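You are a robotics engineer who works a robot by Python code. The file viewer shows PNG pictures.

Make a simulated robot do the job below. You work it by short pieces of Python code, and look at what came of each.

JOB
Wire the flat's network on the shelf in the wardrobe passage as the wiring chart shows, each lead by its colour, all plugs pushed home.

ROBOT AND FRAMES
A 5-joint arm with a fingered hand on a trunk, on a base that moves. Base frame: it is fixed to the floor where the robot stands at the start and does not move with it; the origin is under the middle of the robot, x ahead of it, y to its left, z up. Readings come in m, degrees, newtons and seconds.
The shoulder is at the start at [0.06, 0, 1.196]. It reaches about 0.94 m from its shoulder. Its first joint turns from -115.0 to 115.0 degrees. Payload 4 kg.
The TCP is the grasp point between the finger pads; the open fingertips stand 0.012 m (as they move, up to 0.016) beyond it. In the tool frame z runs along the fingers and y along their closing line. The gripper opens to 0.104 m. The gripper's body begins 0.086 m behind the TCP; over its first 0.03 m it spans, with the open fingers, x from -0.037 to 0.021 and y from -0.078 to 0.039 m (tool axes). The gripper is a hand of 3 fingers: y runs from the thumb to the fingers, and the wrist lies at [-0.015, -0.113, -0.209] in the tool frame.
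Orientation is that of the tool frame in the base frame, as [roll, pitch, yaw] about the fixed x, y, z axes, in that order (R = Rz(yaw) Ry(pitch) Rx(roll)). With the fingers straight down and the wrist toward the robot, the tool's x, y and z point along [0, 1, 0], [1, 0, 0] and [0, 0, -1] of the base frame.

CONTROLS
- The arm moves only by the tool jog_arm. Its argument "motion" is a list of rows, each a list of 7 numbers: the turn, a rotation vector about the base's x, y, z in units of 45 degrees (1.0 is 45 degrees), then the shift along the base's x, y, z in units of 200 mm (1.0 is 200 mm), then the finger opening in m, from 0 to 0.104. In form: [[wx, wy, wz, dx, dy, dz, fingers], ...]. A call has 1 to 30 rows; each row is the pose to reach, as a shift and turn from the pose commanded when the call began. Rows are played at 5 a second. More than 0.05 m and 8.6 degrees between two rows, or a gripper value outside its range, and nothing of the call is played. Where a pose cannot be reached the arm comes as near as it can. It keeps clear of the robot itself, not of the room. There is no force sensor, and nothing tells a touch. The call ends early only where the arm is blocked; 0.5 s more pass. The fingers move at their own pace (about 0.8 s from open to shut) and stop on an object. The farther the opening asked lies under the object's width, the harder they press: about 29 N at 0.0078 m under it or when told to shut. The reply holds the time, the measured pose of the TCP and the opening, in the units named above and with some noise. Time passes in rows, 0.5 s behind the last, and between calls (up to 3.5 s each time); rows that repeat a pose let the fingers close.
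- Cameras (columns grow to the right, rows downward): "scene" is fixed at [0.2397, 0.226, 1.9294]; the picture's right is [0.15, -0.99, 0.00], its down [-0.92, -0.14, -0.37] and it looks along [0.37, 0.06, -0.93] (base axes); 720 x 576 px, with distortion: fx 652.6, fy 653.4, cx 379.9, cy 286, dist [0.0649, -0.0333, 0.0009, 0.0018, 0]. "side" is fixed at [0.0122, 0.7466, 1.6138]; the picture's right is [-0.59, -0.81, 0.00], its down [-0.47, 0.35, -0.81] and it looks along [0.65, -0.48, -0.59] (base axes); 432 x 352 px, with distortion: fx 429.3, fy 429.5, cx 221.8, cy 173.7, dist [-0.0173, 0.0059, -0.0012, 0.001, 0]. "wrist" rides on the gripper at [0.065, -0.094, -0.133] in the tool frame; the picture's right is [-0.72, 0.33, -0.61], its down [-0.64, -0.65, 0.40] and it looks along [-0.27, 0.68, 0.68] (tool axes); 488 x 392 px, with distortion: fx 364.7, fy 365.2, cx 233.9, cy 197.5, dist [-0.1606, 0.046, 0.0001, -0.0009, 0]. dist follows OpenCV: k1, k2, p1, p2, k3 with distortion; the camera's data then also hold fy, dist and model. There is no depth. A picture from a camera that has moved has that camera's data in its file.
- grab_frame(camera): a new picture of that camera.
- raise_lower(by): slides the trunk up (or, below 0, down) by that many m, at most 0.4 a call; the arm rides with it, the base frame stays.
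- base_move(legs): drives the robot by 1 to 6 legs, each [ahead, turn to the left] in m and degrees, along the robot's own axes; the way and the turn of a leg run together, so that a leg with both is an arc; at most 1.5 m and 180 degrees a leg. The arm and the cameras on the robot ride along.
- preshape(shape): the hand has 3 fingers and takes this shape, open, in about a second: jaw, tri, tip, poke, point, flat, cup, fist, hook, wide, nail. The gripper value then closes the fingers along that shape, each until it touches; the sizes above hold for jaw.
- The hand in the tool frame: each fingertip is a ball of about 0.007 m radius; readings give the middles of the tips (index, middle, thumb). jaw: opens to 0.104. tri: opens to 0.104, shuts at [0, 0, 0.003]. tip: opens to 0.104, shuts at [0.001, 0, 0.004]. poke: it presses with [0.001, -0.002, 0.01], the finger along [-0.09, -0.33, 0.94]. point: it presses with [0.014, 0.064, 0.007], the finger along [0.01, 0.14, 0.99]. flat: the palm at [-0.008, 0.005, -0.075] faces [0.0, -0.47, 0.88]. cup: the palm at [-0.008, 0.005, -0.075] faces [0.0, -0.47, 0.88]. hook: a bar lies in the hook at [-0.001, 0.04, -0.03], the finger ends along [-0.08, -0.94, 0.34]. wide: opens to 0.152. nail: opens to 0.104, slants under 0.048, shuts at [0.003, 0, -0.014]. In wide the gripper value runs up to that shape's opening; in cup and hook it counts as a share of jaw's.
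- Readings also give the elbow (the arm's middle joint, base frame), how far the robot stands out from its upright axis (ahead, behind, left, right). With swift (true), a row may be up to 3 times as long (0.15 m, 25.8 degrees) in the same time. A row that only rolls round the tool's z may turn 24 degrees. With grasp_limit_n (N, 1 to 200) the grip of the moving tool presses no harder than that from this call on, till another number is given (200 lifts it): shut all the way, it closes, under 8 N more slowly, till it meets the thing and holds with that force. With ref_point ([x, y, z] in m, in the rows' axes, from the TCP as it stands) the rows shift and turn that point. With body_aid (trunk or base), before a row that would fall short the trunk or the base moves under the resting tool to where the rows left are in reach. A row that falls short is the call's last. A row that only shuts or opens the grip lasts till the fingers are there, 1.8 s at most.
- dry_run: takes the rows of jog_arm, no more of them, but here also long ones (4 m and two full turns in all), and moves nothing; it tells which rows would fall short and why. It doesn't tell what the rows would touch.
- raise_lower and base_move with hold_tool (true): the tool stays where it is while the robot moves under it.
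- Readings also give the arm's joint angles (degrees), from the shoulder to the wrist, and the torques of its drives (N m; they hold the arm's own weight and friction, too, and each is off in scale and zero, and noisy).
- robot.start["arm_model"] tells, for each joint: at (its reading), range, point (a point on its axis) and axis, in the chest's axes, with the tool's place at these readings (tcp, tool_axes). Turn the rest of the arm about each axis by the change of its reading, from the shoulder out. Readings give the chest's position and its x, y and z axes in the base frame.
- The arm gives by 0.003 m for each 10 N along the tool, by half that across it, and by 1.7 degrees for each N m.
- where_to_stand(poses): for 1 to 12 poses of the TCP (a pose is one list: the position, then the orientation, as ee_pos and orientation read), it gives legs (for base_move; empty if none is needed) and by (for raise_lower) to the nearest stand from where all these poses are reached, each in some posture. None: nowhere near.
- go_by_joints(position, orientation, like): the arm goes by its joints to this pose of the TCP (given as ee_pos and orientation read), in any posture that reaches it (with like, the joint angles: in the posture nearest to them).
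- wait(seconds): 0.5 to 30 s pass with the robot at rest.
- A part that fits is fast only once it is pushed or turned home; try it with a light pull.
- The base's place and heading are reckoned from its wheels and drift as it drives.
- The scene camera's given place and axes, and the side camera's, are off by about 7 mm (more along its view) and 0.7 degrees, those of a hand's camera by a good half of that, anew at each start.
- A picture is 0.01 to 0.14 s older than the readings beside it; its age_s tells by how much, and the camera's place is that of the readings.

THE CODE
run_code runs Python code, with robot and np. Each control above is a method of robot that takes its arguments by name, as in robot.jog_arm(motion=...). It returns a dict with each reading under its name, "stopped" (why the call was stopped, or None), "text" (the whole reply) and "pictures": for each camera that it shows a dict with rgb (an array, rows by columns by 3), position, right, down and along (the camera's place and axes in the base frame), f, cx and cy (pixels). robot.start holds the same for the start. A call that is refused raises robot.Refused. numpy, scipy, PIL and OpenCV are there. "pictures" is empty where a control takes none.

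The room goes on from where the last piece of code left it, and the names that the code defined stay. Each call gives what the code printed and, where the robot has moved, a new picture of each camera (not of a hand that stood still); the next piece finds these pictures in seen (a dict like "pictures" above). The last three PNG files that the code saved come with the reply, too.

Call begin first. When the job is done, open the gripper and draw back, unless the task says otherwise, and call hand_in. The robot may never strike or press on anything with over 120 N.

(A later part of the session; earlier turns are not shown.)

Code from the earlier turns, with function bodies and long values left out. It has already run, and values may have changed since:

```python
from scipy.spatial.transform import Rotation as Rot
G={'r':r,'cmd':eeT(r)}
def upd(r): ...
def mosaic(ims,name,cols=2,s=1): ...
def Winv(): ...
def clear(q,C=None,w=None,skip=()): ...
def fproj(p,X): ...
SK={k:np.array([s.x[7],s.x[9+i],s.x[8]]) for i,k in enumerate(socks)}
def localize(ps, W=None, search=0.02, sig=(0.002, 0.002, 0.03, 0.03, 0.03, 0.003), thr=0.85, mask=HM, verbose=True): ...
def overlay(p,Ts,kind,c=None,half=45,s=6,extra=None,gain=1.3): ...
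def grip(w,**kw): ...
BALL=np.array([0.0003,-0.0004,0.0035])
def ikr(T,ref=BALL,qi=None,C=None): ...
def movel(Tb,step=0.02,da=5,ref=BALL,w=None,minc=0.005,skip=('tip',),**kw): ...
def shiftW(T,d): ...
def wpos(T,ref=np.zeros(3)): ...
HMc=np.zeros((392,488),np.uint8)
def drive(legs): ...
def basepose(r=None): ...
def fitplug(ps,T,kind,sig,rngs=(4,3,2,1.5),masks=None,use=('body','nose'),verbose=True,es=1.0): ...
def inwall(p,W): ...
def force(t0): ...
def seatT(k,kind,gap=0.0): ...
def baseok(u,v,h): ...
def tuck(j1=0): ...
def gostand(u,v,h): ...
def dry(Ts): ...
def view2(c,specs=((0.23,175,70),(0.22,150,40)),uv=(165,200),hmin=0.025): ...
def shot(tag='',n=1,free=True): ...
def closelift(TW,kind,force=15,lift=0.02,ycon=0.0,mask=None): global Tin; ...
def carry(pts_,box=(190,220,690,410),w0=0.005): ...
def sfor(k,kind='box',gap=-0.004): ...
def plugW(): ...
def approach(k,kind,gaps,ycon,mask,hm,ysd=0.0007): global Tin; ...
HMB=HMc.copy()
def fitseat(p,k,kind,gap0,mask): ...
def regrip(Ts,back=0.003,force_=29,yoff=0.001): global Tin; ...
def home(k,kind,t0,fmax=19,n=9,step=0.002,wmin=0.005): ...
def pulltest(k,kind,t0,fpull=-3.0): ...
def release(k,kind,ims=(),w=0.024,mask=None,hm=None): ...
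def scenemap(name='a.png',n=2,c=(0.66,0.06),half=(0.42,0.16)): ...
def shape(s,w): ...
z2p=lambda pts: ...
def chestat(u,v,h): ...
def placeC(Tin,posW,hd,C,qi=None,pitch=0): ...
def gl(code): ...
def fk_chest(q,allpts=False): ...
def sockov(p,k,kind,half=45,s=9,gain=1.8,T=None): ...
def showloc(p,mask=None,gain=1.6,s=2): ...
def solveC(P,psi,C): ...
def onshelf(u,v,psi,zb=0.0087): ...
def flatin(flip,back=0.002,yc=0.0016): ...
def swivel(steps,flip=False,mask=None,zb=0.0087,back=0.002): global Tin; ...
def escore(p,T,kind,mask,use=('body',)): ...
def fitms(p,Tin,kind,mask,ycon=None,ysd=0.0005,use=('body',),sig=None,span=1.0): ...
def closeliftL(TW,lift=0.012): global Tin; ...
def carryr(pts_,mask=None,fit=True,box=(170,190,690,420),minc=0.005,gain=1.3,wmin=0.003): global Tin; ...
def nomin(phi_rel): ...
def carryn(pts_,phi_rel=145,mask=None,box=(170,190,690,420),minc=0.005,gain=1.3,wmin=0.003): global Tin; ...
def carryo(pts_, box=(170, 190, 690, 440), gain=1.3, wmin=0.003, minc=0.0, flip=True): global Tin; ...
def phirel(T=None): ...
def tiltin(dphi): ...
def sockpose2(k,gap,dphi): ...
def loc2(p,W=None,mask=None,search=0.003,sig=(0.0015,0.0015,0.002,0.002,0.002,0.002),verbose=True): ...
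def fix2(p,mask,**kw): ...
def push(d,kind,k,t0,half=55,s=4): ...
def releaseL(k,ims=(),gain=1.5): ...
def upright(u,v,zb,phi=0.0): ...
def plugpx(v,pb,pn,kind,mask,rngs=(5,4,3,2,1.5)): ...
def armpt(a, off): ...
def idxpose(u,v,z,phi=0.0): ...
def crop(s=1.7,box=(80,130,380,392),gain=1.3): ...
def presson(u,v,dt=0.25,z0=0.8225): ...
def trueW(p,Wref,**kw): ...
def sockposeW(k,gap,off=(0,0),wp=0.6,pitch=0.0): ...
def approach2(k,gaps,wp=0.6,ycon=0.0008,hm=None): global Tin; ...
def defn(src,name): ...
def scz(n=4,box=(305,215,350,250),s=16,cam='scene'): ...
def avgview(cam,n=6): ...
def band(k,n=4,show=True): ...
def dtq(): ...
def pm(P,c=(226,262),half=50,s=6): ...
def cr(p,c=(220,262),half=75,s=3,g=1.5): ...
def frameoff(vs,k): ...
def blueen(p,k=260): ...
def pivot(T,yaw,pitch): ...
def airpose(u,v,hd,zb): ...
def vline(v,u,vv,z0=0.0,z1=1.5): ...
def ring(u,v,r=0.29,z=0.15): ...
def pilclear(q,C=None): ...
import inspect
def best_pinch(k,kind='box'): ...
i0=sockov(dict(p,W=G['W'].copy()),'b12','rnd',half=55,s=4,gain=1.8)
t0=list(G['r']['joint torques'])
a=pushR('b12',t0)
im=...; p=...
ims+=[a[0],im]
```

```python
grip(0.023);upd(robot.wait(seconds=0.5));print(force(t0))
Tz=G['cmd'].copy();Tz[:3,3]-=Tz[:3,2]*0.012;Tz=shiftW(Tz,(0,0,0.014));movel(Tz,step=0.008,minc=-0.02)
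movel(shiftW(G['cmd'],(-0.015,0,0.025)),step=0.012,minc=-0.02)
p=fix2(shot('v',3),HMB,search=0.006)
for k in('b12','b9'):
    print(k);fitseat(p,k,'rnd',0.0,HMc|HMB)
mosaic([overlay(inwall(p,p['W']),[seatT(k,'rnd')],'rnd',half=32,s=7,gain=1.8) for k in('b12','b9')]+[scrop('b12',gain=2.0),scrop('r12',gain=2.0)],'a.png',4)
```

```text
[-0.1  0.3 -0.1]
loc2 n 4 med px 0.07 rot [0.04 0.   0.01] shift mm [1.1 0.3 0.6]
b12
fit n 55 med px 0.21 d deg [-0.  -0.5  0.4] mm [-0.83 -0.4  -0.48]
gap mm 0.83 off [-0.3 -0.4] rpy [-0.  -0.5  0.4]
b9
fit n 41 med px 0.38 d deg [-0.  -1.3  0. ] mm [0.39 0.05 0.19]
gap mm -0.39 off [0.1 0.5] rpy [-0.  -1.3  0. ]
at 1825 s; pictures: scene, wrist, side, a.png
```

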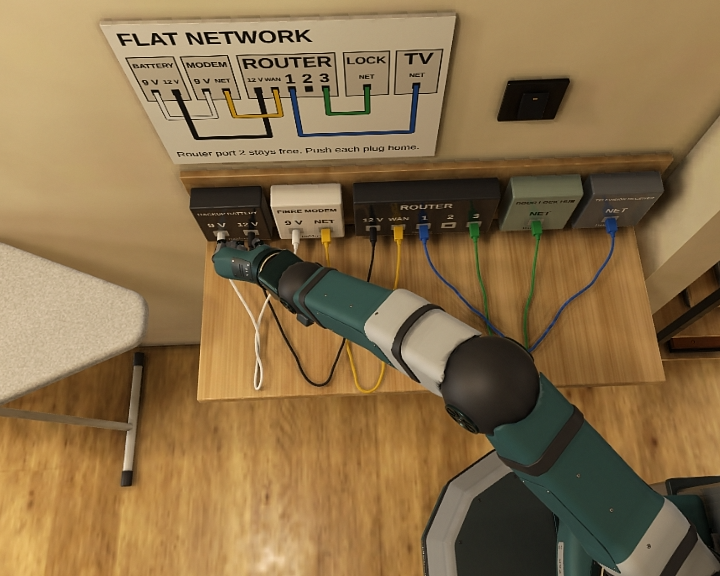

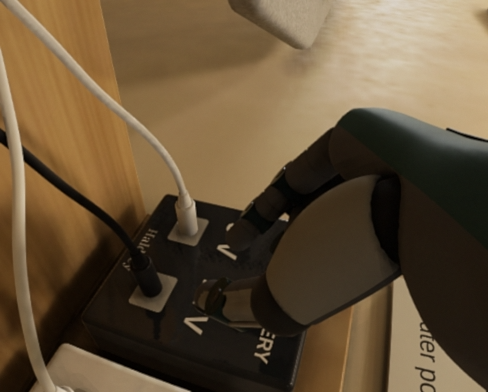

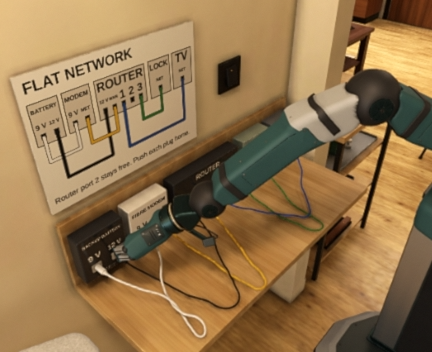

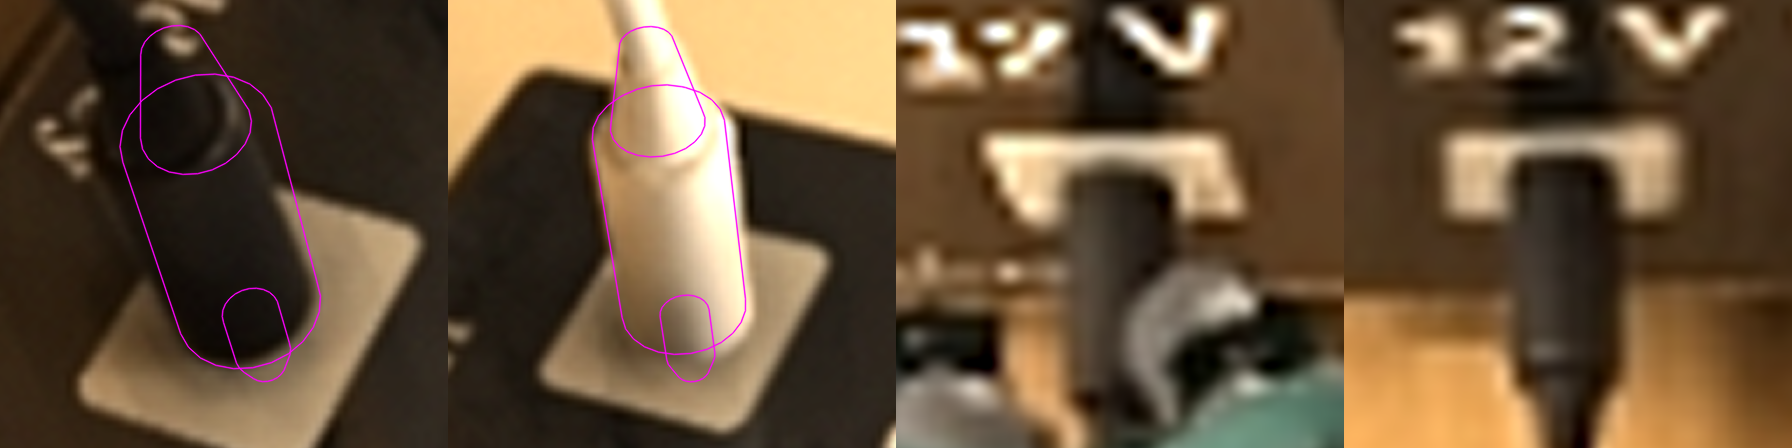

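```python
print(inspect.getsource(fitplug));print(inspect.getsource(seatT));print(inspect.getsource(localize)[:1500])
pw=inwall(p,p['W'])
T0=seatT('b12','rnd',0.0008);R_=Rot.from_euler('y',-4,degrees=True).as_matrix();P_=SK['b12']
T1=np.eye(4);T1[:3,:3]=R_@T0[:3,:3];T1[:3,3]=P_+R_@(T0[:3,3]-P_)
Tf=fitplug(pw,T1,'rnd',[.001,.1,.03,.002,.0005,.002],masks=[HMc|HMB],use=('body',),rngs=(4,3,2,1.5))
print(((Tf@np.array([0.013,0,0,1]))[:3]-P_)*1e3,((Tf@np.array([0,0,0,1]))[:3]-P_)*1e3,Rot.from_matrix(Tf[:3,:3]).as_euler('xyz',degrees=True))
mosaic([overlay(pw,[T_],'rnd',half=32,s=8,gain=2.6) for T_ in(T1,Tf)]+[overlay(pw,[],'rnd',c=fproj(pw,Tf[:3,3])[0],half=32,s=8,gain=3.0)],'a.png',3)
```

```text
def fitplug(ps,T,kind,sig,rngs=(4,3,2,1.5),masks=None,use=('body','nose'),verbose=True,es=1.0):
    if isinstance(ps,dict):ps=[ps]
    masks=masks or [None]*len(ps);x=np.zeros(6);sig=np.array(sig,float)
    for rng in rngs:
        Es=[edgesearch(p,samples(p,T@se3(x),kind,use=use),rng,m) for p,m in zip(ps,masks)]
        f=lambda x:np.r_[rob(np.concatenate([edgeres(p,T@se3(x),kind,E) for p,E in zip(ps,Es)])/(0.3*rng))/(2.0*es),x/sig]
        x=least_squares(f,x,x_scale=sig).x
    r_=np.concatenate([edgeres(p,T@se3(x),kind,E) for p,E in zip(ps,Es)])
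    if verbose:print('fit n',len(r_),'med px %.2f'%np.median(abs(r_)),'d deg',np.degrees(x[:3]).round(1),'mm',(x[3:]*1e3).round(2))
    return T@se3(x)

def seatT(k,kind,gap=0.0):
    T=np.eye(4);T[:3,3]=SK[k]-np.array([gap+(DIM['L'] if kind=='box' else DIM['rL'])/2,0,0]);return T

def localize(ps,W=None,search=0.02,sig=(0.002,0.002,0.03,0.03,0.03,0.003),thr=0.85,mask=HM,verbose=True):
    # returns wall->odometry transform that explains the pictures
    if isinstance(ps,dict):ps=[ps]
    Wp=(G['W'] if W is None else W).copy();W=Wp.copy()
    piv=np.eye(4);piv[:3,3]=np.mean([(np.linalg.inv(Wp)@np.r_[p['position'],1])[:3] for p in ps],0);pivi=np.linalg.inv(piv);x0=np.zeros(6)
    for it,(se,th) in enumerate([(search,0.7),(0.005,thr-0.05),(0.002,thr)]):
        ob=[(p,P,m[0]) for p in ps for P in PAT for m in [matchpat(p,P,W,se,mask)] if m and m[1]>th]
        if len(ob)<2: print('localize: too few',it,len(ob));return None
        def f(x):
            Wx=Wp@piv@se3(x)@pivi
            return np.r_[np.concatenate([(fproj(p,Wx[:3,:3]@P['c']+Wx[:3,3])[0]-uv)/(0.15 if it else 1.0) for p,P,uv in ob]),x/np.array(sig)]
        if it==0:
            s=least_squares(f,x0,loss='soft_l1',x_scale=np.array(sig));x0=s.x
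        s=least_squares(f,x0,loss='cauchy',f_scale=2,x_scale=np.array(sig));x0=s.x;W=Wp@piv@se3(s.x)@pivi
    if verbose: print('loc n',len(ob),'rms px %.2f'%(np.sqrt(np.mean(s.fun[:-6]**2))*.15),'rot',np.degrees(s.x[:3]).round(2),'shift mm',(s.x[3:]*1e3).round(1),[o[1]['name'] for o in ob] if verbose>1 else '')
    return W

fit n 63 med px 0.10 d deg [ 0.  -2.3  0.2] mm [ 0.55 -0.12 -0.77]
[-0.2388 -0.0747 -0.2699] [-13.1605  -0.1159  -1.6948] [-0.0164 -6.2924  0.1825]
at 1825 s; pictures: a.png
```

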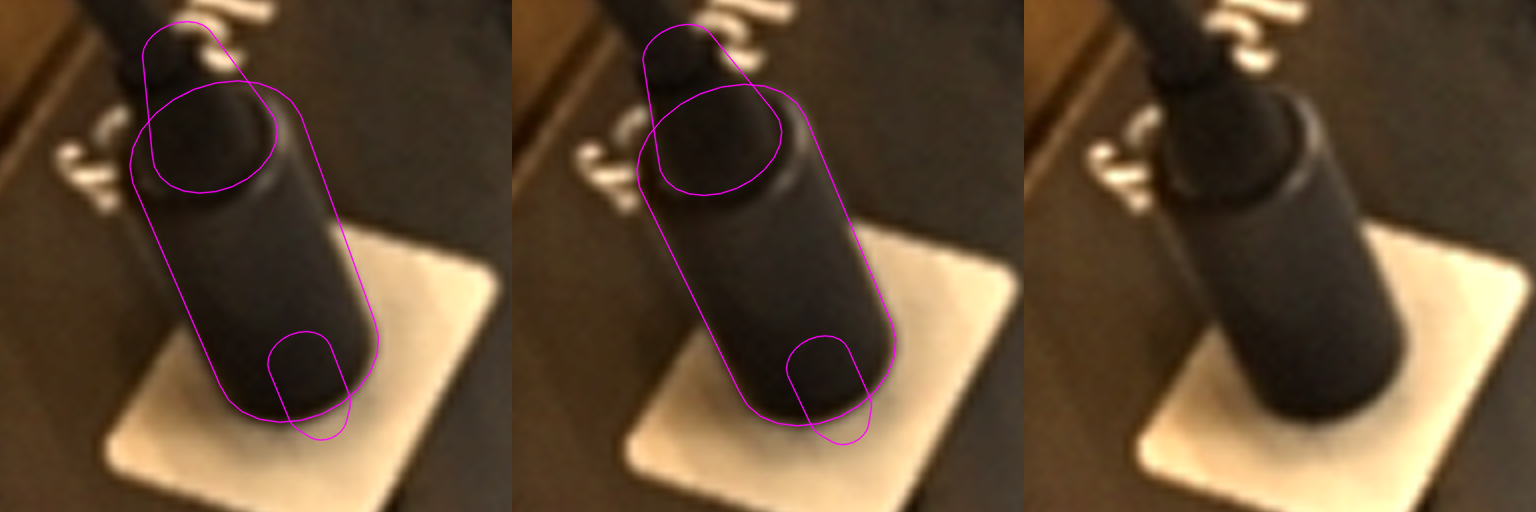

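```python
def bp(k,back,dz=0):
    qi=np.array([48,58,0,84,0,-23,-65.]);o=[]
    for a in np.arange(28,52,1.0):
        T_=pinchT(k,a,back=back,kind='rnd');T_[2,3]+=dz
        q,M,ep,eo=ikr(G['W']@T_,qi=qi);o.append((eo+ep*1e3,a,q,M))
    return min(o,key=lambda x:x[0])[3]
Tg=bp('b12',0.001,-0.0012);Tpre=Tg.copy();Tpre[:3,3]-=Tpre[:3,2]*0.012;Tpre=shiftW(Tpre,(0,0,0.014));movel(Tpre,step=0.008,minc=0.0)
p=fix2(shot('push',2),HMB,search=0.005);Tg=bp('b12',0.001,-0.0012)
movel(Tg,step=0.005,minc=-0.02);p=fix2(shot('push',2),HMB,search=0.004);print('ball-plug',((wpos(G['cmd'],BALL)-Tf[:3,3])*1e3).round(1))
i0=overlay(inwall(p,p['W']),[Tf],'rnd',half=45,s=5,gain=2.2)
upd(robot.wait(seconds=0.5));t0=list(G['r']['joint torques']);Tin=np.linalg.inv(Winv()@G['cmd'])@Tf
grip(0.0,grasp_limit_n=13);upd(robot.wait(seconds=0.5));G['F']=force(t0);print('w',G['r']['width'],G['r']['fingertips'][::2],'F',G['F'])
ims=[i0,scrop('b12',gain=2.0)]
for i in range(3):
    p,im=push((0.0012,0,0.0007),'rnd','b12',t0);print(G['r']['fingertips'][::2])
ims+=[im,scrop('b12',gain=2.0)];mosaic(ims,'a.png',4)
```

```text
loc2: too few 2
loc2 n 3 med px 0.03 rot [0.   0.   0.01] shift mm [-0.3  0.3 -0.4]
ball-plug [-0.5 -0.2  0.9]
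w 0.0106 [[0.002, 0.0104, 0.0029], [-0.0002, -0.0125, 0.0038]] F [-0.8  1.1 -1.5]
cmd tip [10.4 -0.1  1.5] seen hand tip [10.4 -0.3  1.3] F [ 1.   0.7 -0.7] w 0.0106
[[0.002, 0.0104, 0.0029], [-0.0002, -0.0125, 0.0038]]
cmd tip [11.6 -0.1  2.2] seen hand tip [10.9 -0.1  1.7] F [3.6 0.6 0.3] w 0.0107
[[0.002, 0.0104, 0.0029], [0.0008, -0.0119, 0.0026]]
cmd tip [12.8 -0.1  2.9] seen hand tip [11.1 -0.2  2. ] F [ 5.3  0.5 -0.1] w 0.0107
[[0.002, 0.0104, 0.0029], [0.0008, -0.0119, 0.0026]]
at 1834 s; pictures: scene, wrist, side, a.png
```

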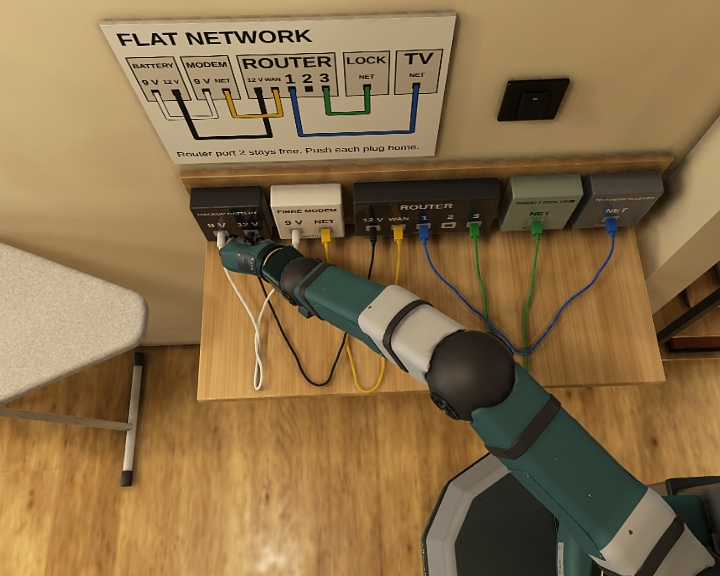

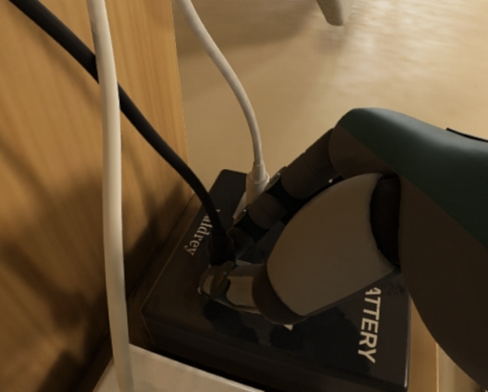

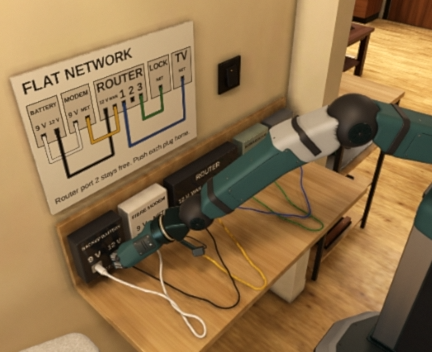

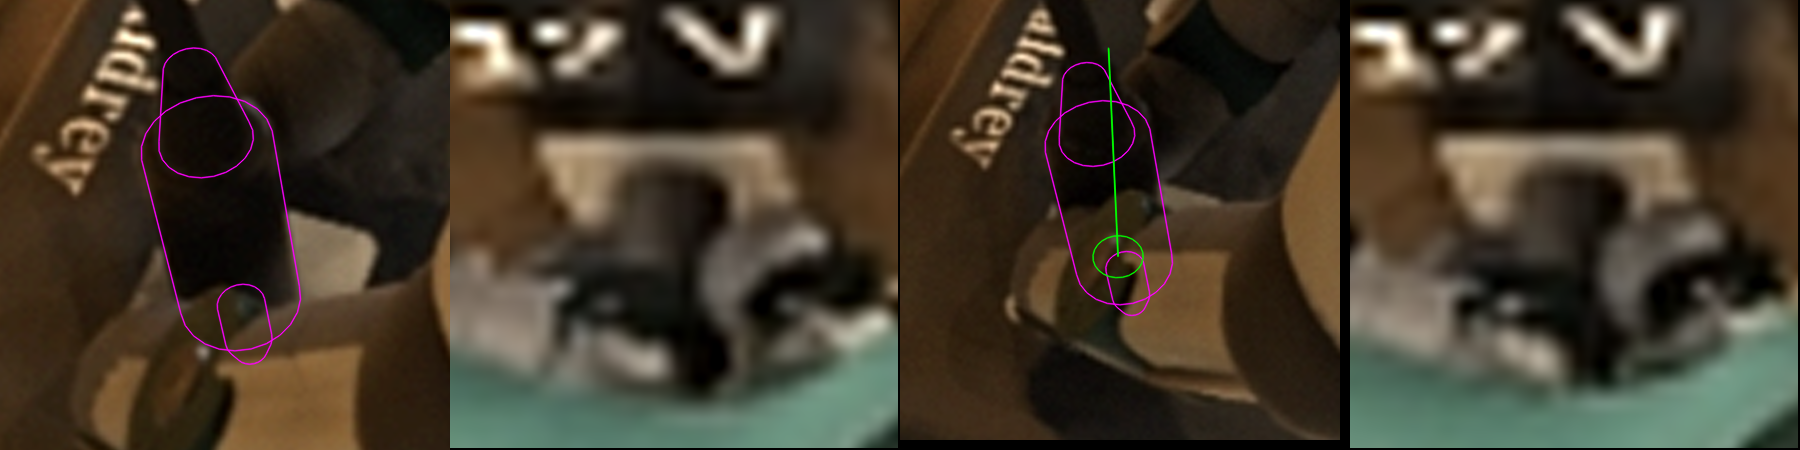

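```python
defn('''
def edgeK(k,n=4):
    v=avgview('scene',n);g=v['rgb'].astype(float).mean(2)
    f=lambda z,dv=0:fproj(v,SK[k]+np.array([0,dv,z]))[0]
    zs=np.arange(0.018,-0.006,-0.0001);P=np.array([f(z,0) for z in zs]);pr=map_coordinates(g,[P[:,1],P[:,0]],order=3)
    Ps=np.array([f(z,0.0095) for z in zs]);ps=map_coordinates(g,[Ps[:,1],Ps[:,0]],order=3);Pr=np.array([f(z,-0.0095) for z in zs]);pr2=map_coordinates(g,[Pr[:,1],Pr[:,0]],order=3)
    lo=np.percentile(pr,20);hi=(ps.max()+pr2.max())/2;wd=np.clip(pr-lo,0,None).sum()*0.1/(hi-lo)
    print('   bright band above plug %.2f mm'%wd);cc=fproj(v,SK[k])[0];return overlay(v,[],'box',c=cc+[0,3],half=14,s=16,gain=2.0)
''','edgeK')
edgeK('r12');ims=[edgeK('b12')]
for i in range(3):
    p,im=push((0.0013,0,0.0007),'rnd','b12',t0);print(G['r']['fingertips'][::2]);ims.append(edgeK('b12'))
    ft=np.array(G['r']['fingertips'])
    if ft[0,1]-ft[2,1]<0.019:break
ims+=[overlay(inwall(p,p['W']),[seatT('b12','rnd')],'rnd',half=45,s=5,gain=2.8)];mosaic(ims,'a.png',4)
```

```text
bright band above plug 4.82 mm
   bright band above plug 6.13 mm
cmd tip [14.1 -0.1  3.6] seen hand tip [11.8 -0.   2.4] F [ 5.9 -0.1  0.7] w 0.0109
[[0.002, 0.0104, 0.0029], [0.0008, -0.0119, 0.0026]]
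   bright band above plug 5.71 mm
cmd tip [15.4 -0.1  4.3] seen hand tip [12.3 -0.1  2.7] F [ 7.7 -0.3  0.6] w 0.0109
[[0.002, 0.0104, 0.0029], [0.002, -0.0121, 0.0022]]
   bright band above plug 5.74 mm
cmd tip [16.7 -0.2  5. ] seen hand tip None F [ 8.8 -0.4  1.2] w 0.011
[[0.002, 0.0104, 0.0029], [0.002, -0.0121, 0.0022]]
   bright band above plug 4.67 mm
at 1837 s; pictures: scene, wrist, side, a.png
```

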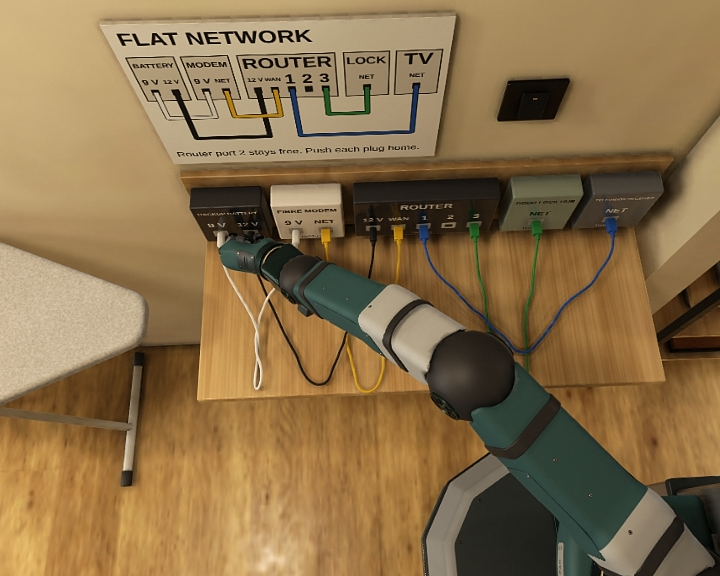

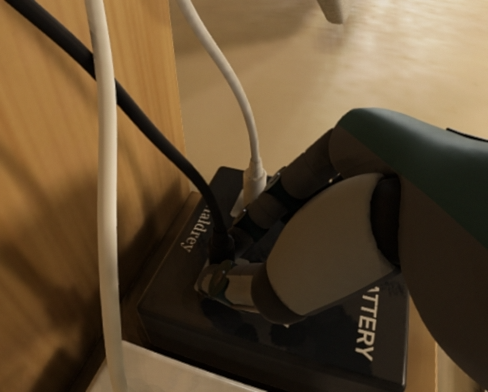

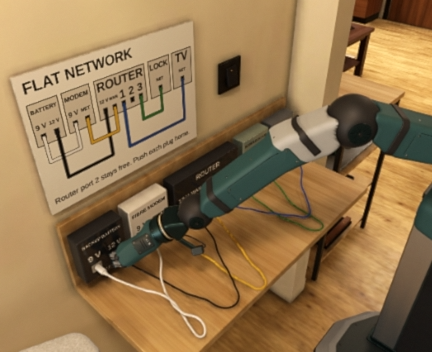

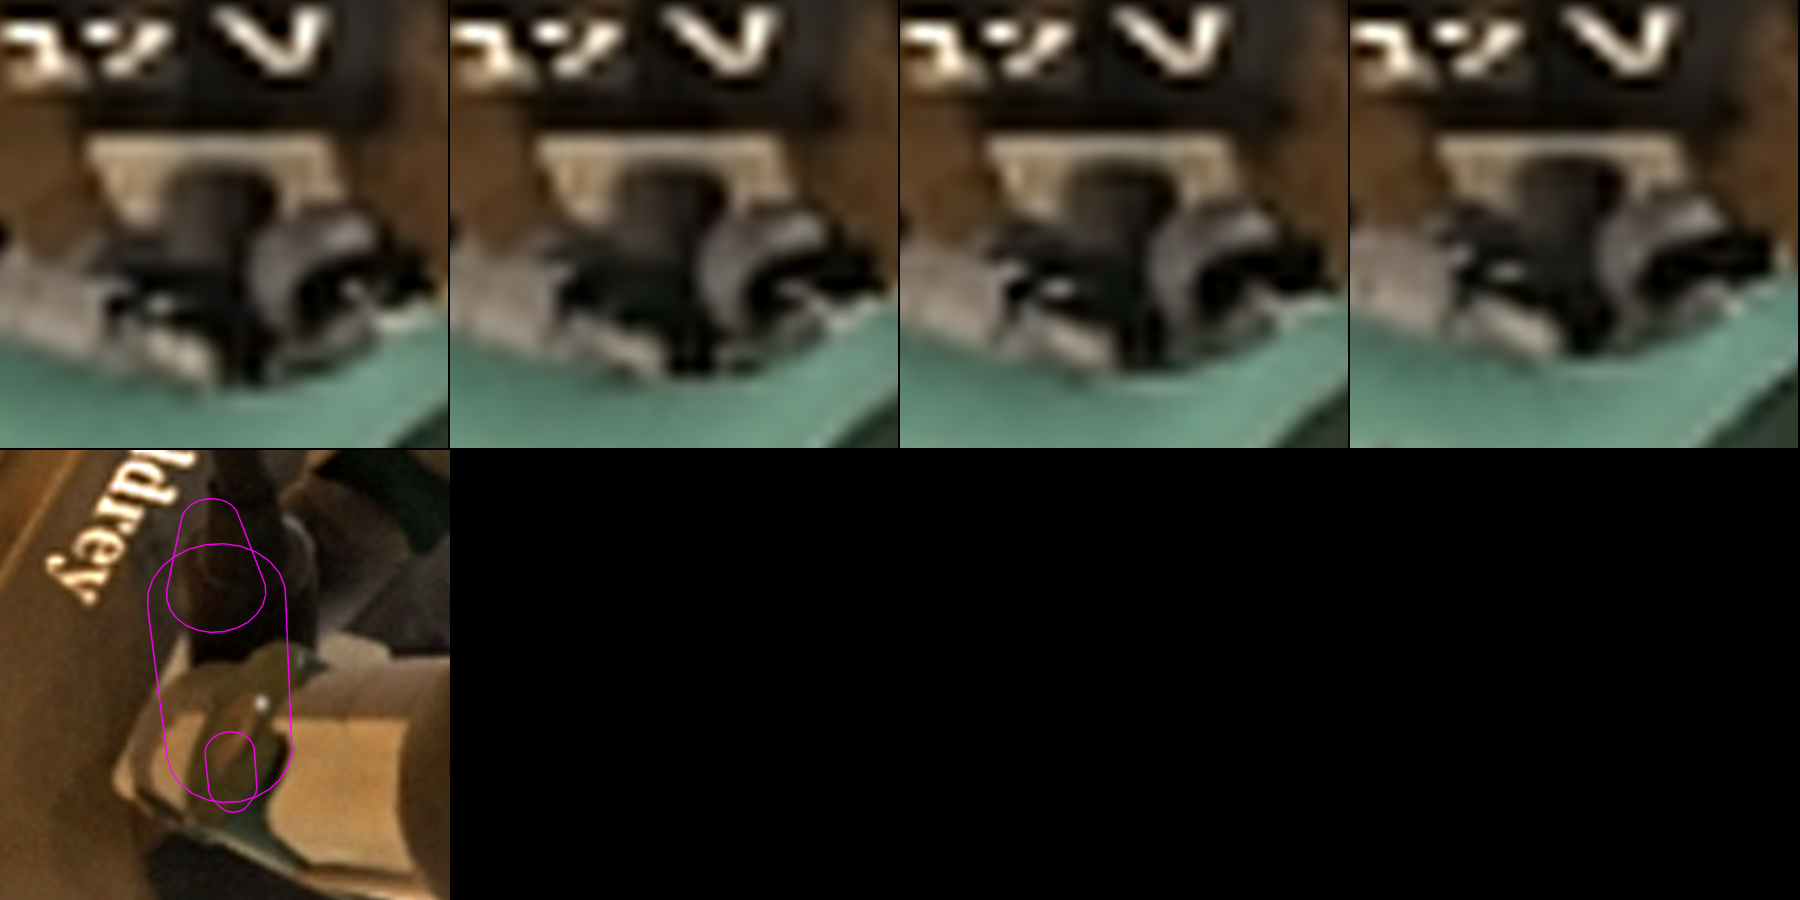

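```python
ims=[]
p,im=push((0.0013,0,0.0),'rnd','b12',t0);print(G['r']['fingertips'][::2]);ims.append(edgeK('b12'))
p,im=push((-0.003,0,-0.0009),'rnd','b12',t0);edgeK('b12')
p,im=push((-0.003,0,-0.0009),'rnd','b12',t0);ims.append(edgeK('b12'))
for i in range(4):
    if G['F'][0]<-3.3:break
    p,im=push((-0.0012,0,-0.0002),'rnd','b12',t0);e_=edgeK('b12');ft=np.array(G['r']['fingertips']);print(ft[::2])
    if ft[0,1]-ft[2,1]<0.02:break
ims.append(e_);mosaic(ims+[overlay(inwall(p,p['W']),[seatT('b12','rnd')],'rnd',half=45,s=5,gain=2.8)],'a.png',4)
```

```text
cmd tip [18.  -0.2  5. ] seen hand tip None F [ 9.9 -1.1  1.6] w 0.0109
[[0.002, 0.0104, 0.0029], [0.003, -0.0121, 0.0025]]
   bright band above plug 4.69 mm
cmd tip [15.  -0.1  4.1] seen hand tip [13.  -0.1  3.6] F [ 6.2  0.5 -0.8] w 0.0109
   bright band above plug 4.58 mm
cmd tip [12.  -0.1  3.2] seen hand tip [11.7 -0.1  2.8] F [ 2.1  1.2 -0. ] w 0.0117
   bright band above plug 4.62 mm
cmd tip [10.8 -0.1  3. ] seen hand tip [11.4 -0.   2.7] F [0.8 0.3 0.5] w 0.0116
   bright band above plug 4.64 mm
[[ 0.0008  0.0105  0.0032]
 [ 0.0009 -0.0118  0.0028]]
cmd tip [ 9.6 -0.1  2.8] seen hand tip [10.5 -0.2  2.5] F [-2.7  0.8 -0.3] w 0.0099
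   bright band above plug 4.41 mm
[[ 0.0014  0.0111  0.0047]
 [ 0.0001 -0.0119  0.0028]]
cmd tip [ 8.4 -0.   2.6] seen hand tip [10.  -0.4  2.1] F [-3.8  2.  -1.2] w 0.0103
   bright band above plug 4.41 mm
[[ 0.0013  0.0112  0.002 ]
 [-0.0006 -0.0112  0.0035]]
at 1844 s; pictures: scene, wrist, side, a.png
```

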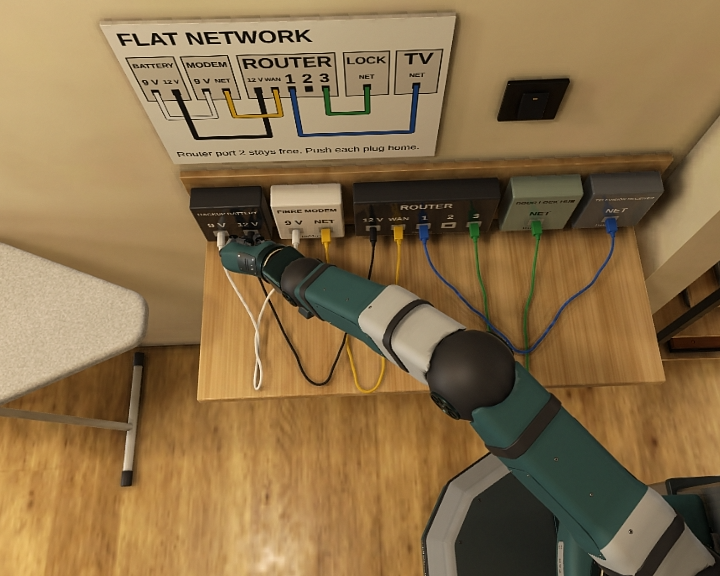

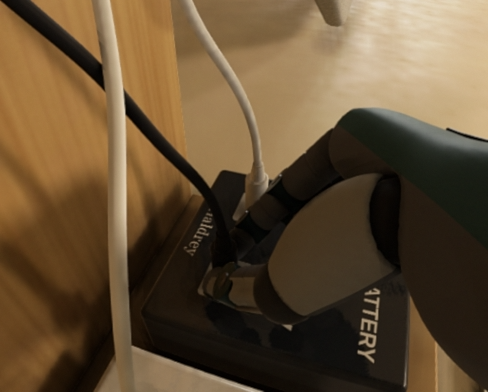

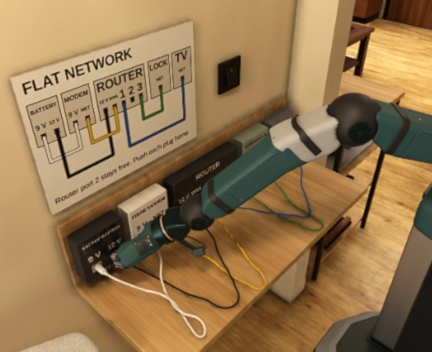

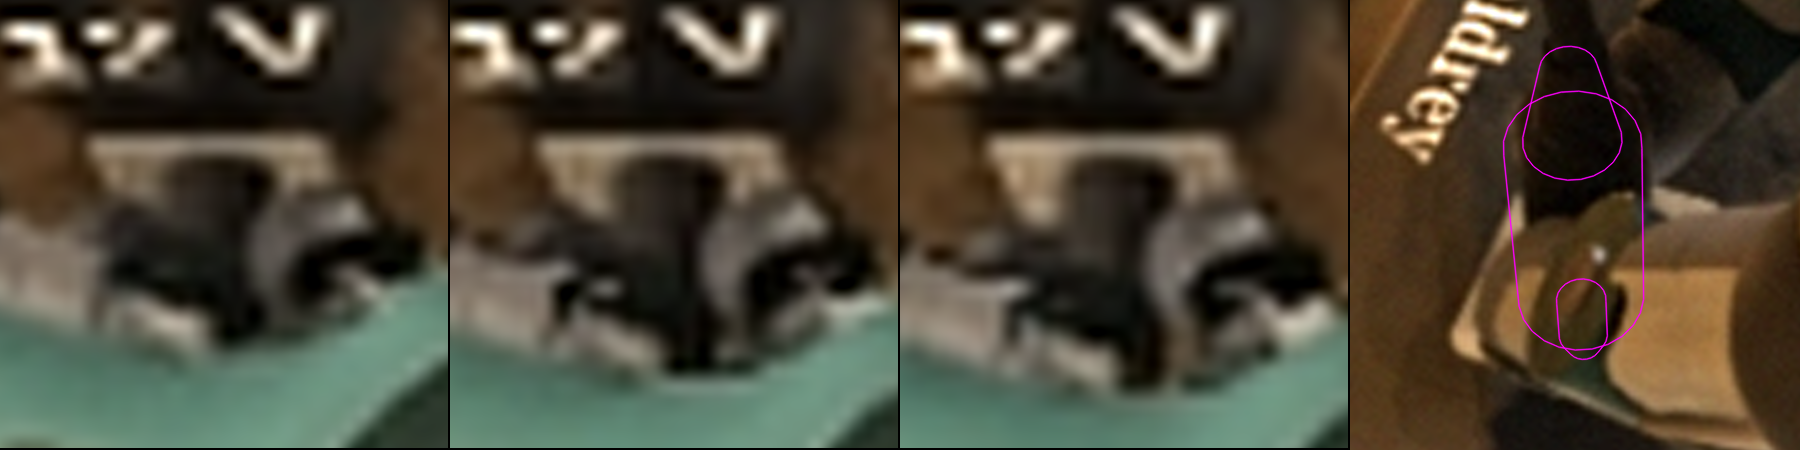

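```python
for i in range(4):
    p,im=push((0.002,0,0.0002),'rnd','b12',t0);ft=np.array(G['r']['fingertips'])
    if G['F'][0]>7 or ft[0,1]-ft[2,1]<0.02:break
edgeK('b12')
ims=letgoR('b12',t0)
p=fix2(shot('v',3),HMB,search=0.006);pw=inwall(p,p['W'])
defn('''
def fitloose(pw,k,kind,mask):
    T=fitplug(pw,seatT(k,kind),kind,[.02 if kind=='box' else .001,.1,.03,.002,.0005,.002],masks=[mask],use=('body',),rngs=(4,3,2,1.5))
    d=((T@np.array([0.013,0,0,1]))[:3]-SK[k])*1e3;print(k,'gap %.2f'%-d[0],'off',d[1:].round(1),'rpy',Rot.from_matrix(T[:3,:3]).as_euler('xyz',degrees=True).round(1));return T
''','fitloose')
Ta=fitloose(pw,'b12','rnd',HMc|HMB);Tb_=fitloose(pw,'b9','rnd',HMc|HMB)
mosaic([overlay(pw,[seatT('b12','rnd')],'rnd',half=32,s=7,gain=2.6),overlay(pw,[seatT('b9','rnd')],'rnd',half=32,s=7,gain=1.2),edgeK('b12'),scrop('b9')],'a.png',4)
```

```text
cmd tip [10.4 -0.   2.8] seen hand tip [10.6 -0.1  2.2] F [-3.3  1.6 -0.9] w 0.0103
cmd tip [12.4 -0.1  3. ] seen hand tip [11.3  0.2  2.7] F [ 1.7  0.9 -0.2] w 0.0088
cmd tip [14.4 -0.1  3.2] seen hand tip [12.5 -0.2  3.1] F [ 3.9  0.7 -0.6] w 0.0105
cmd tip [16.4 -0.2  3.4] seen hand tip [12.8  0.1  3.4] F [ 7.   0.8 -0.8] w 0.0101
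   bright band above plug 4.45 mm
cmd tip [14.6 -0.1  3.4] seen hand tip [12.6  0.1  3.4] F [ 4.3 -0.2 -0. ] w 0.01
loc2 n 9 med px 0.11 rot [-0.05 -0.02 -0.01] shift mm [-0.6 -0.5  0.5]
fit n 63 med px 0.12 d deg [ 0.  -0.4 -0.1] mm [0.58 0.11 0.12]
gap mm -0.58 off [0.1 0.2] rpy [ 0.  -0.4 -0.1]
loc2 n 9 med px 0.10 rot [-0.02 -0.01 -0.01] shift mm [-0.1  0.   0.1]
fit n 64 med px 0.11 d deg [ 0.  -0.6 -0. ] mm [0.39 0.02 0.21]
b12 gap -0.39 off [0.  0.3] rpy [ 0.  -0.6 -0. ]
fit n 54 med px 0.27 d deg [-0.  -1.1 -0.6] mm [ 0.57 -0.19  0.45]
b9 gap -0.57 off [-0.3  0.7] rpy [ 0.  -1.1 -0.6]
   bright band above plug 4.60 mm
at 1853 s; pictures: scene, wrist, side, a.png
```

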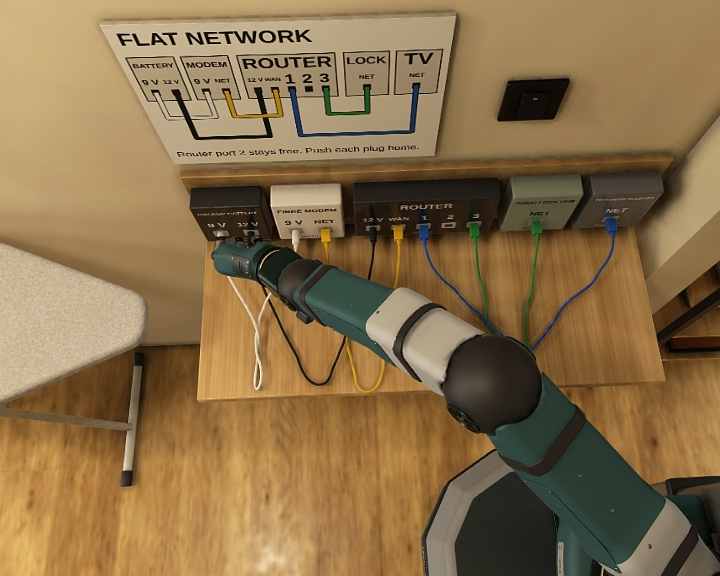

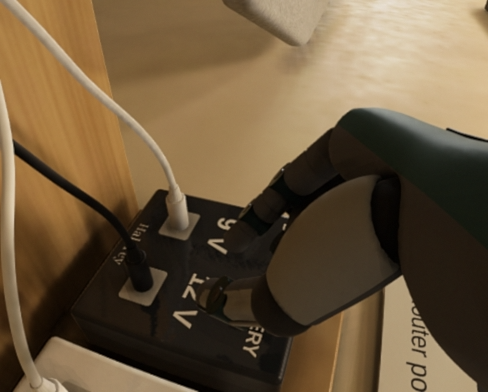

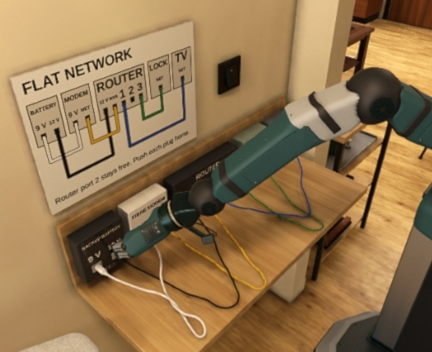

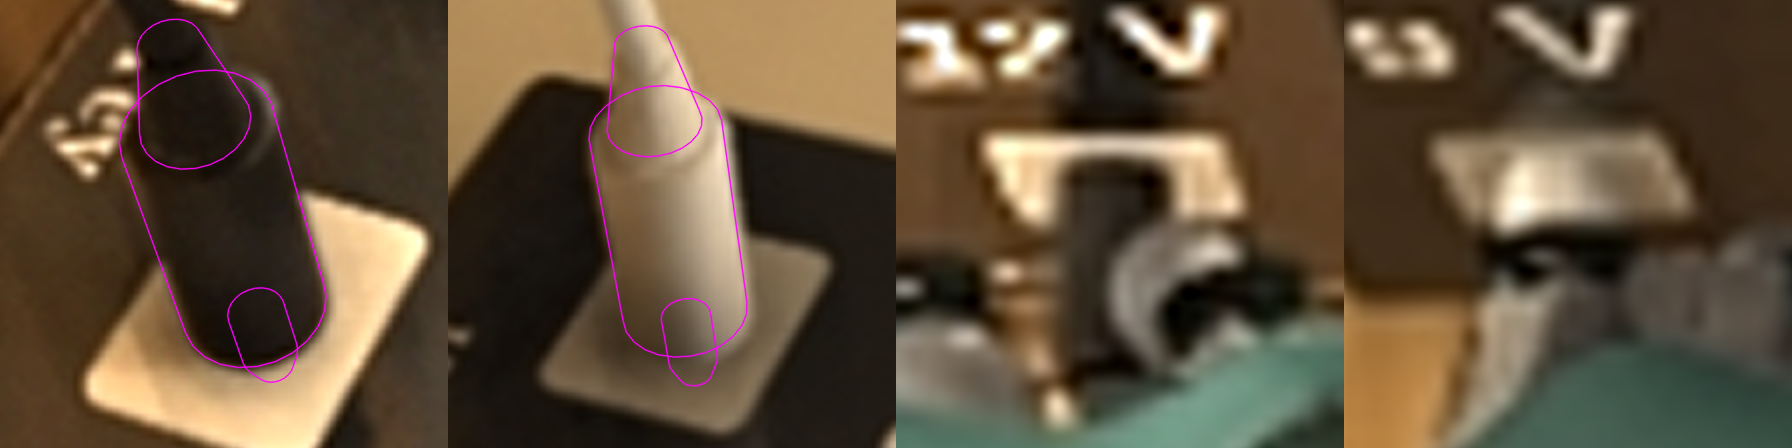

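```python
movel(shiftW(G['cmd'],(-0.005,0,0.012)),step=0.02)
q=G['r']['joint angles'];u0,v0,h0=basepose()
for s in(0,-0.12,-0.22,-0.31,-0.40,-0.52,-0.65):
    u_,v_=u0+s*np.cos(np.radians(h0)),v0+s*np.sin(np.radians(h0));print(s,clear(q,chestat(u_,v_,h0)),round(baseok(u_,v_,h0),3))
res={};ims=[]
for s,ks in((-0.135,(('mN','box'),('m9','rnd'))),(-0.13,(('rW','box'),('r12','rnd'))),(-0.05,(('r1','box'),)),(-0.09,(('r3','box'),))):
    drive([[s,0]]);p=fix2(shot('v',2),HMB,search=0.012);p=fix2(shot('v',3),HMB,search=0.004);pw=inwall(p,p['W'])
    for k,kind in ks:
        res[k]=fitloose(pw,k,kind,HMc|HMB);ims.append(overlay(pw,[seatT(k,kind)],kind,half=36,s=6,gain=2.2 if k=='r12' else 1.3))
mosaic(ims,'a.png',3)
```

```text
0 (0.0418, 'tip-boxes') 0.021
-0.12 (0.0397, 'tip-boxes') 0.019
-0.22 (0.0379, 'tip-boxes') 0.017
-0.31 (0.0363, 'tip-boxes') 0.015
-0.4 (0.0347, 'tip-boxes') 0.014
-0.52 (0.0326, 'tip-boxes') 0.012
-0.65 (0.0207, 'wrist-pillar') 0.009
base [ 0.2174 -0.362  90.9925]
loc2 n 23 med px 0.05 rot [ 0.09  0.04 -0.05] shift mm [-1.8  0.5 -1.3]
loc2 n 23 med px 0.05 rot [ 0.01  0.02 -0.01] shift mm [-0.1  0.   0.1]
fit n 68 med px 0.20 d deg [-0.3 -0.3  1. ] mm [ 0.7   0.05 -0.29]
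mN gap -0.70 off [ 0.3 -0.2] rpy [-0.3 -0.3  1. ]
fit n 52 med px 0.27 d deg [-0.  -1.1 -0.5] mm [ 0.33 -0.18  0.1 ]
m9 gap -0.33 off [-0.3  0.3] rpy [ 0.  -1.1 -0.5]
base [ 0.2214 -0.492  91.0942]
loc2 n 27 med px 0.06 rot [-0.07  0.01  0.05] shift mm [-0.   0.5 -0.2]
loc2 n 27 med px 0.05 rot [-0.    0.01  0.  ] shift mm [-0. -0.  0.]
fit n 70 med px 0.10 d deg [-0.  -1.3 -0.3] mm [-0.69 -0.    0.35]
rW gap 0.70 off [-0.1  0.7] rpy [-0.  -1.3 -0.3]
fit n 56 med px 0.11 d deg [-0.   1.3 -0.5] mm [-0.24 -0.    0.63]
r12 gap 0.25 off [-0.1  0.3] rpy [-0.   1.3 -0.5]
base [ 0.2229 -0.5434 90.97  ]
loc2 n 37 med px 0.07 rot [ 0.03  0.01 -0.  ] shift mm [0.5 0.  0.1]
loc2 n 37 med px 0.07 rot [0. 0. 0.] shift mm [ 0. -0.  0.]
fit n 68 med px 0.14 d deg [-0.3 -1.   0.5] mm [-0.21  0.06  0.05]
r1 gap 0.21 off [0.2 0.3] rpy [-0.3 -1.   0.5]
base [ 0.2237 -0.6318 91.0631]
loc2 n 37 med px 0.07 rot [ 0.01 -0.    0.02] shift mm [-1.5  1.2 -0.1]
loc2 n 37 med px 0.06 rot [ 0.   -0.01  0.  ] shift mm [ 0.  0. -0.]
fit n 68 med px 0.18 d deg [ 0.4 -0.3 -0.1] mm [-0.35  0.03  0.21]
r3 gap 0.35 off [0.  0.3] rpy [ 0.4 -0.3 -0.1]
at 1866 s; pictures: scene, wrist, side, a.png
```

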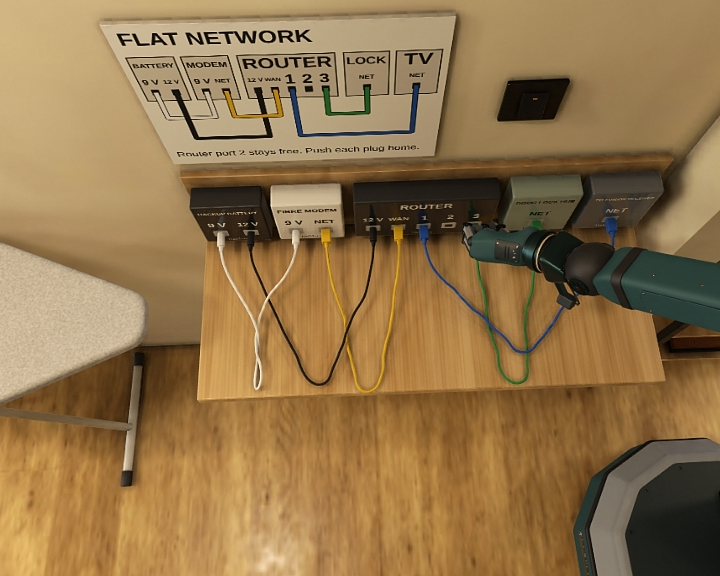

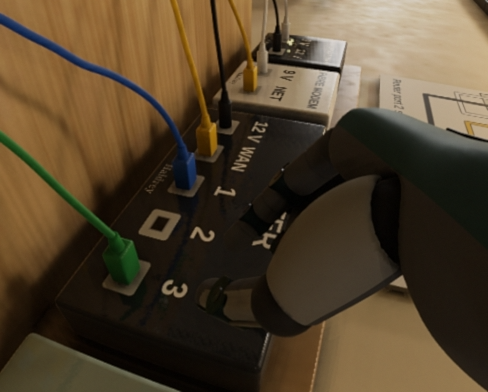

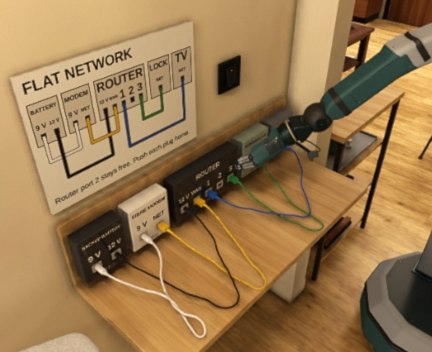

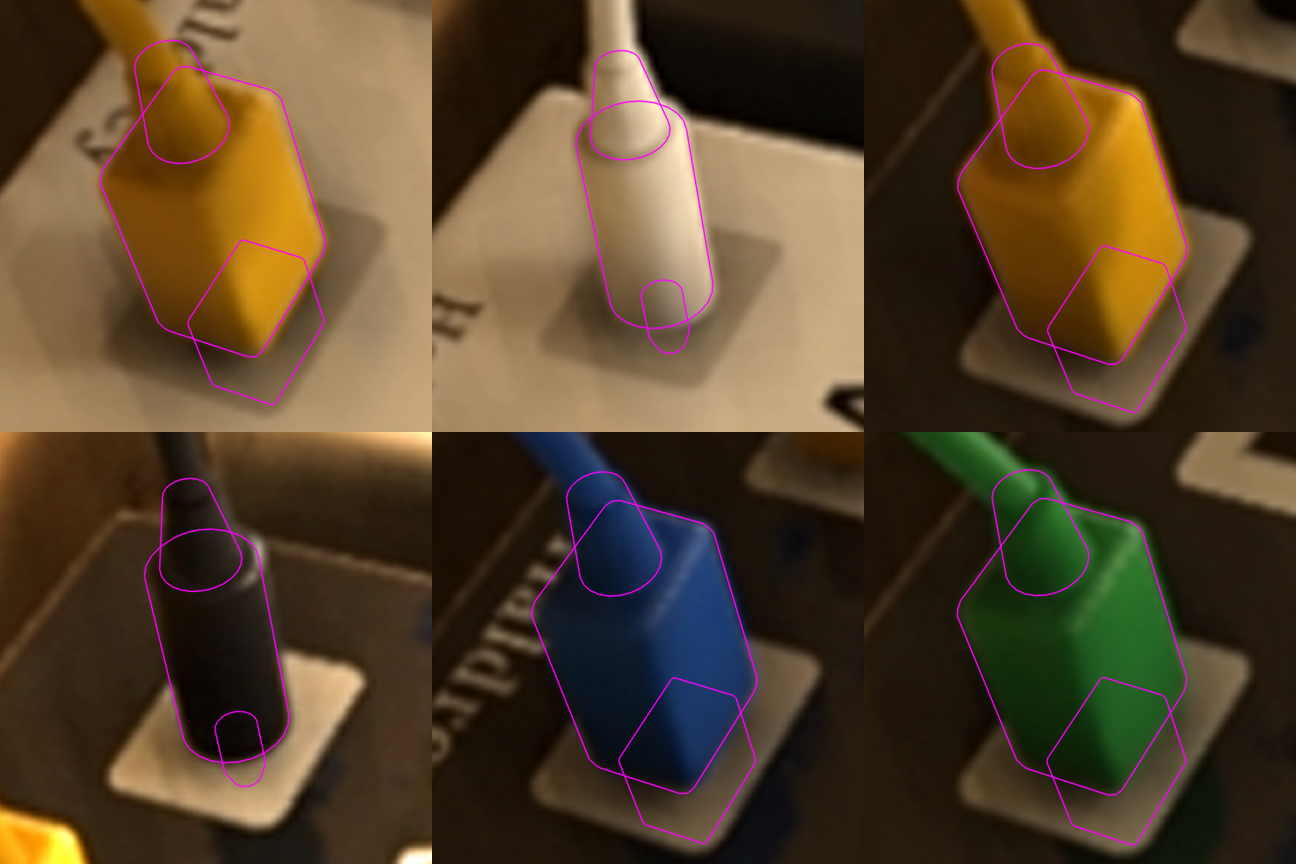

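```python
drive([[-0.11,0]]);p=fix2(shot('v',2),HMB,search=0.012);p=fix2(shot('v',3),HMB,search=0.004);pw=inwall(p,p['W'])
res['lock']=fitloose(pw,'lock','box',HMc|HMB);ims=[overlay(pw,[seatT('lock','box')],'box',half=36,s=6,gain=1.3)]
movel(shiftW(G['cmd'],(-0.06,0,0.06)),step=0.02)
tuck(0);grip(0.09)
vs=avgview('scene',4)
from PIL import Image
Image.fromarray(np.clip(vs['rgb'][0:420,90:690],0,255).astype(np.uint8)).resize((1800,1260),Image.BICUBIC).save('b.png')
for k in SK:
    cc=fproj(vs,SK[k])[0];ims.append(overlay(vs,[],'box',c=cc+[0,3],half=18,s=10,gain=1.5))
mosaic(ims,'a.png',4);print(list(SK),np.round(basepose(),3),wpos(G['cmd']).round(3))
```

```text
base [ 0.2275 -0.7421 91.0724]
loc2 n 34 med px 0.05 rot [ 0.03 -0.02 -0.02] shift mm [-0.2  0.3  0.4]
loc2 n 34 med px 0.05 rot [ 0.   -0.01 -0.  ] shift mm [-0. -0. -0.]
fit n 69 med px 0.24 d deg [-0.1  1.1  0.5] mm [0.24 0.25 0.41]
lock gap -0.23 off [0.4 0.2] rpy [-0.1  1.1  0.5]
['b9', 'b12', 'm9', 'mN', 'r12', 'rW', 'r1', 'r2', 'r3', 'lock', 'tv'] [ 0.228 -0.743 91.093] [ 0.181 -0.274  1.089]
at 1878 s; pictures: scene, wrist, side, b.png, a.png
```

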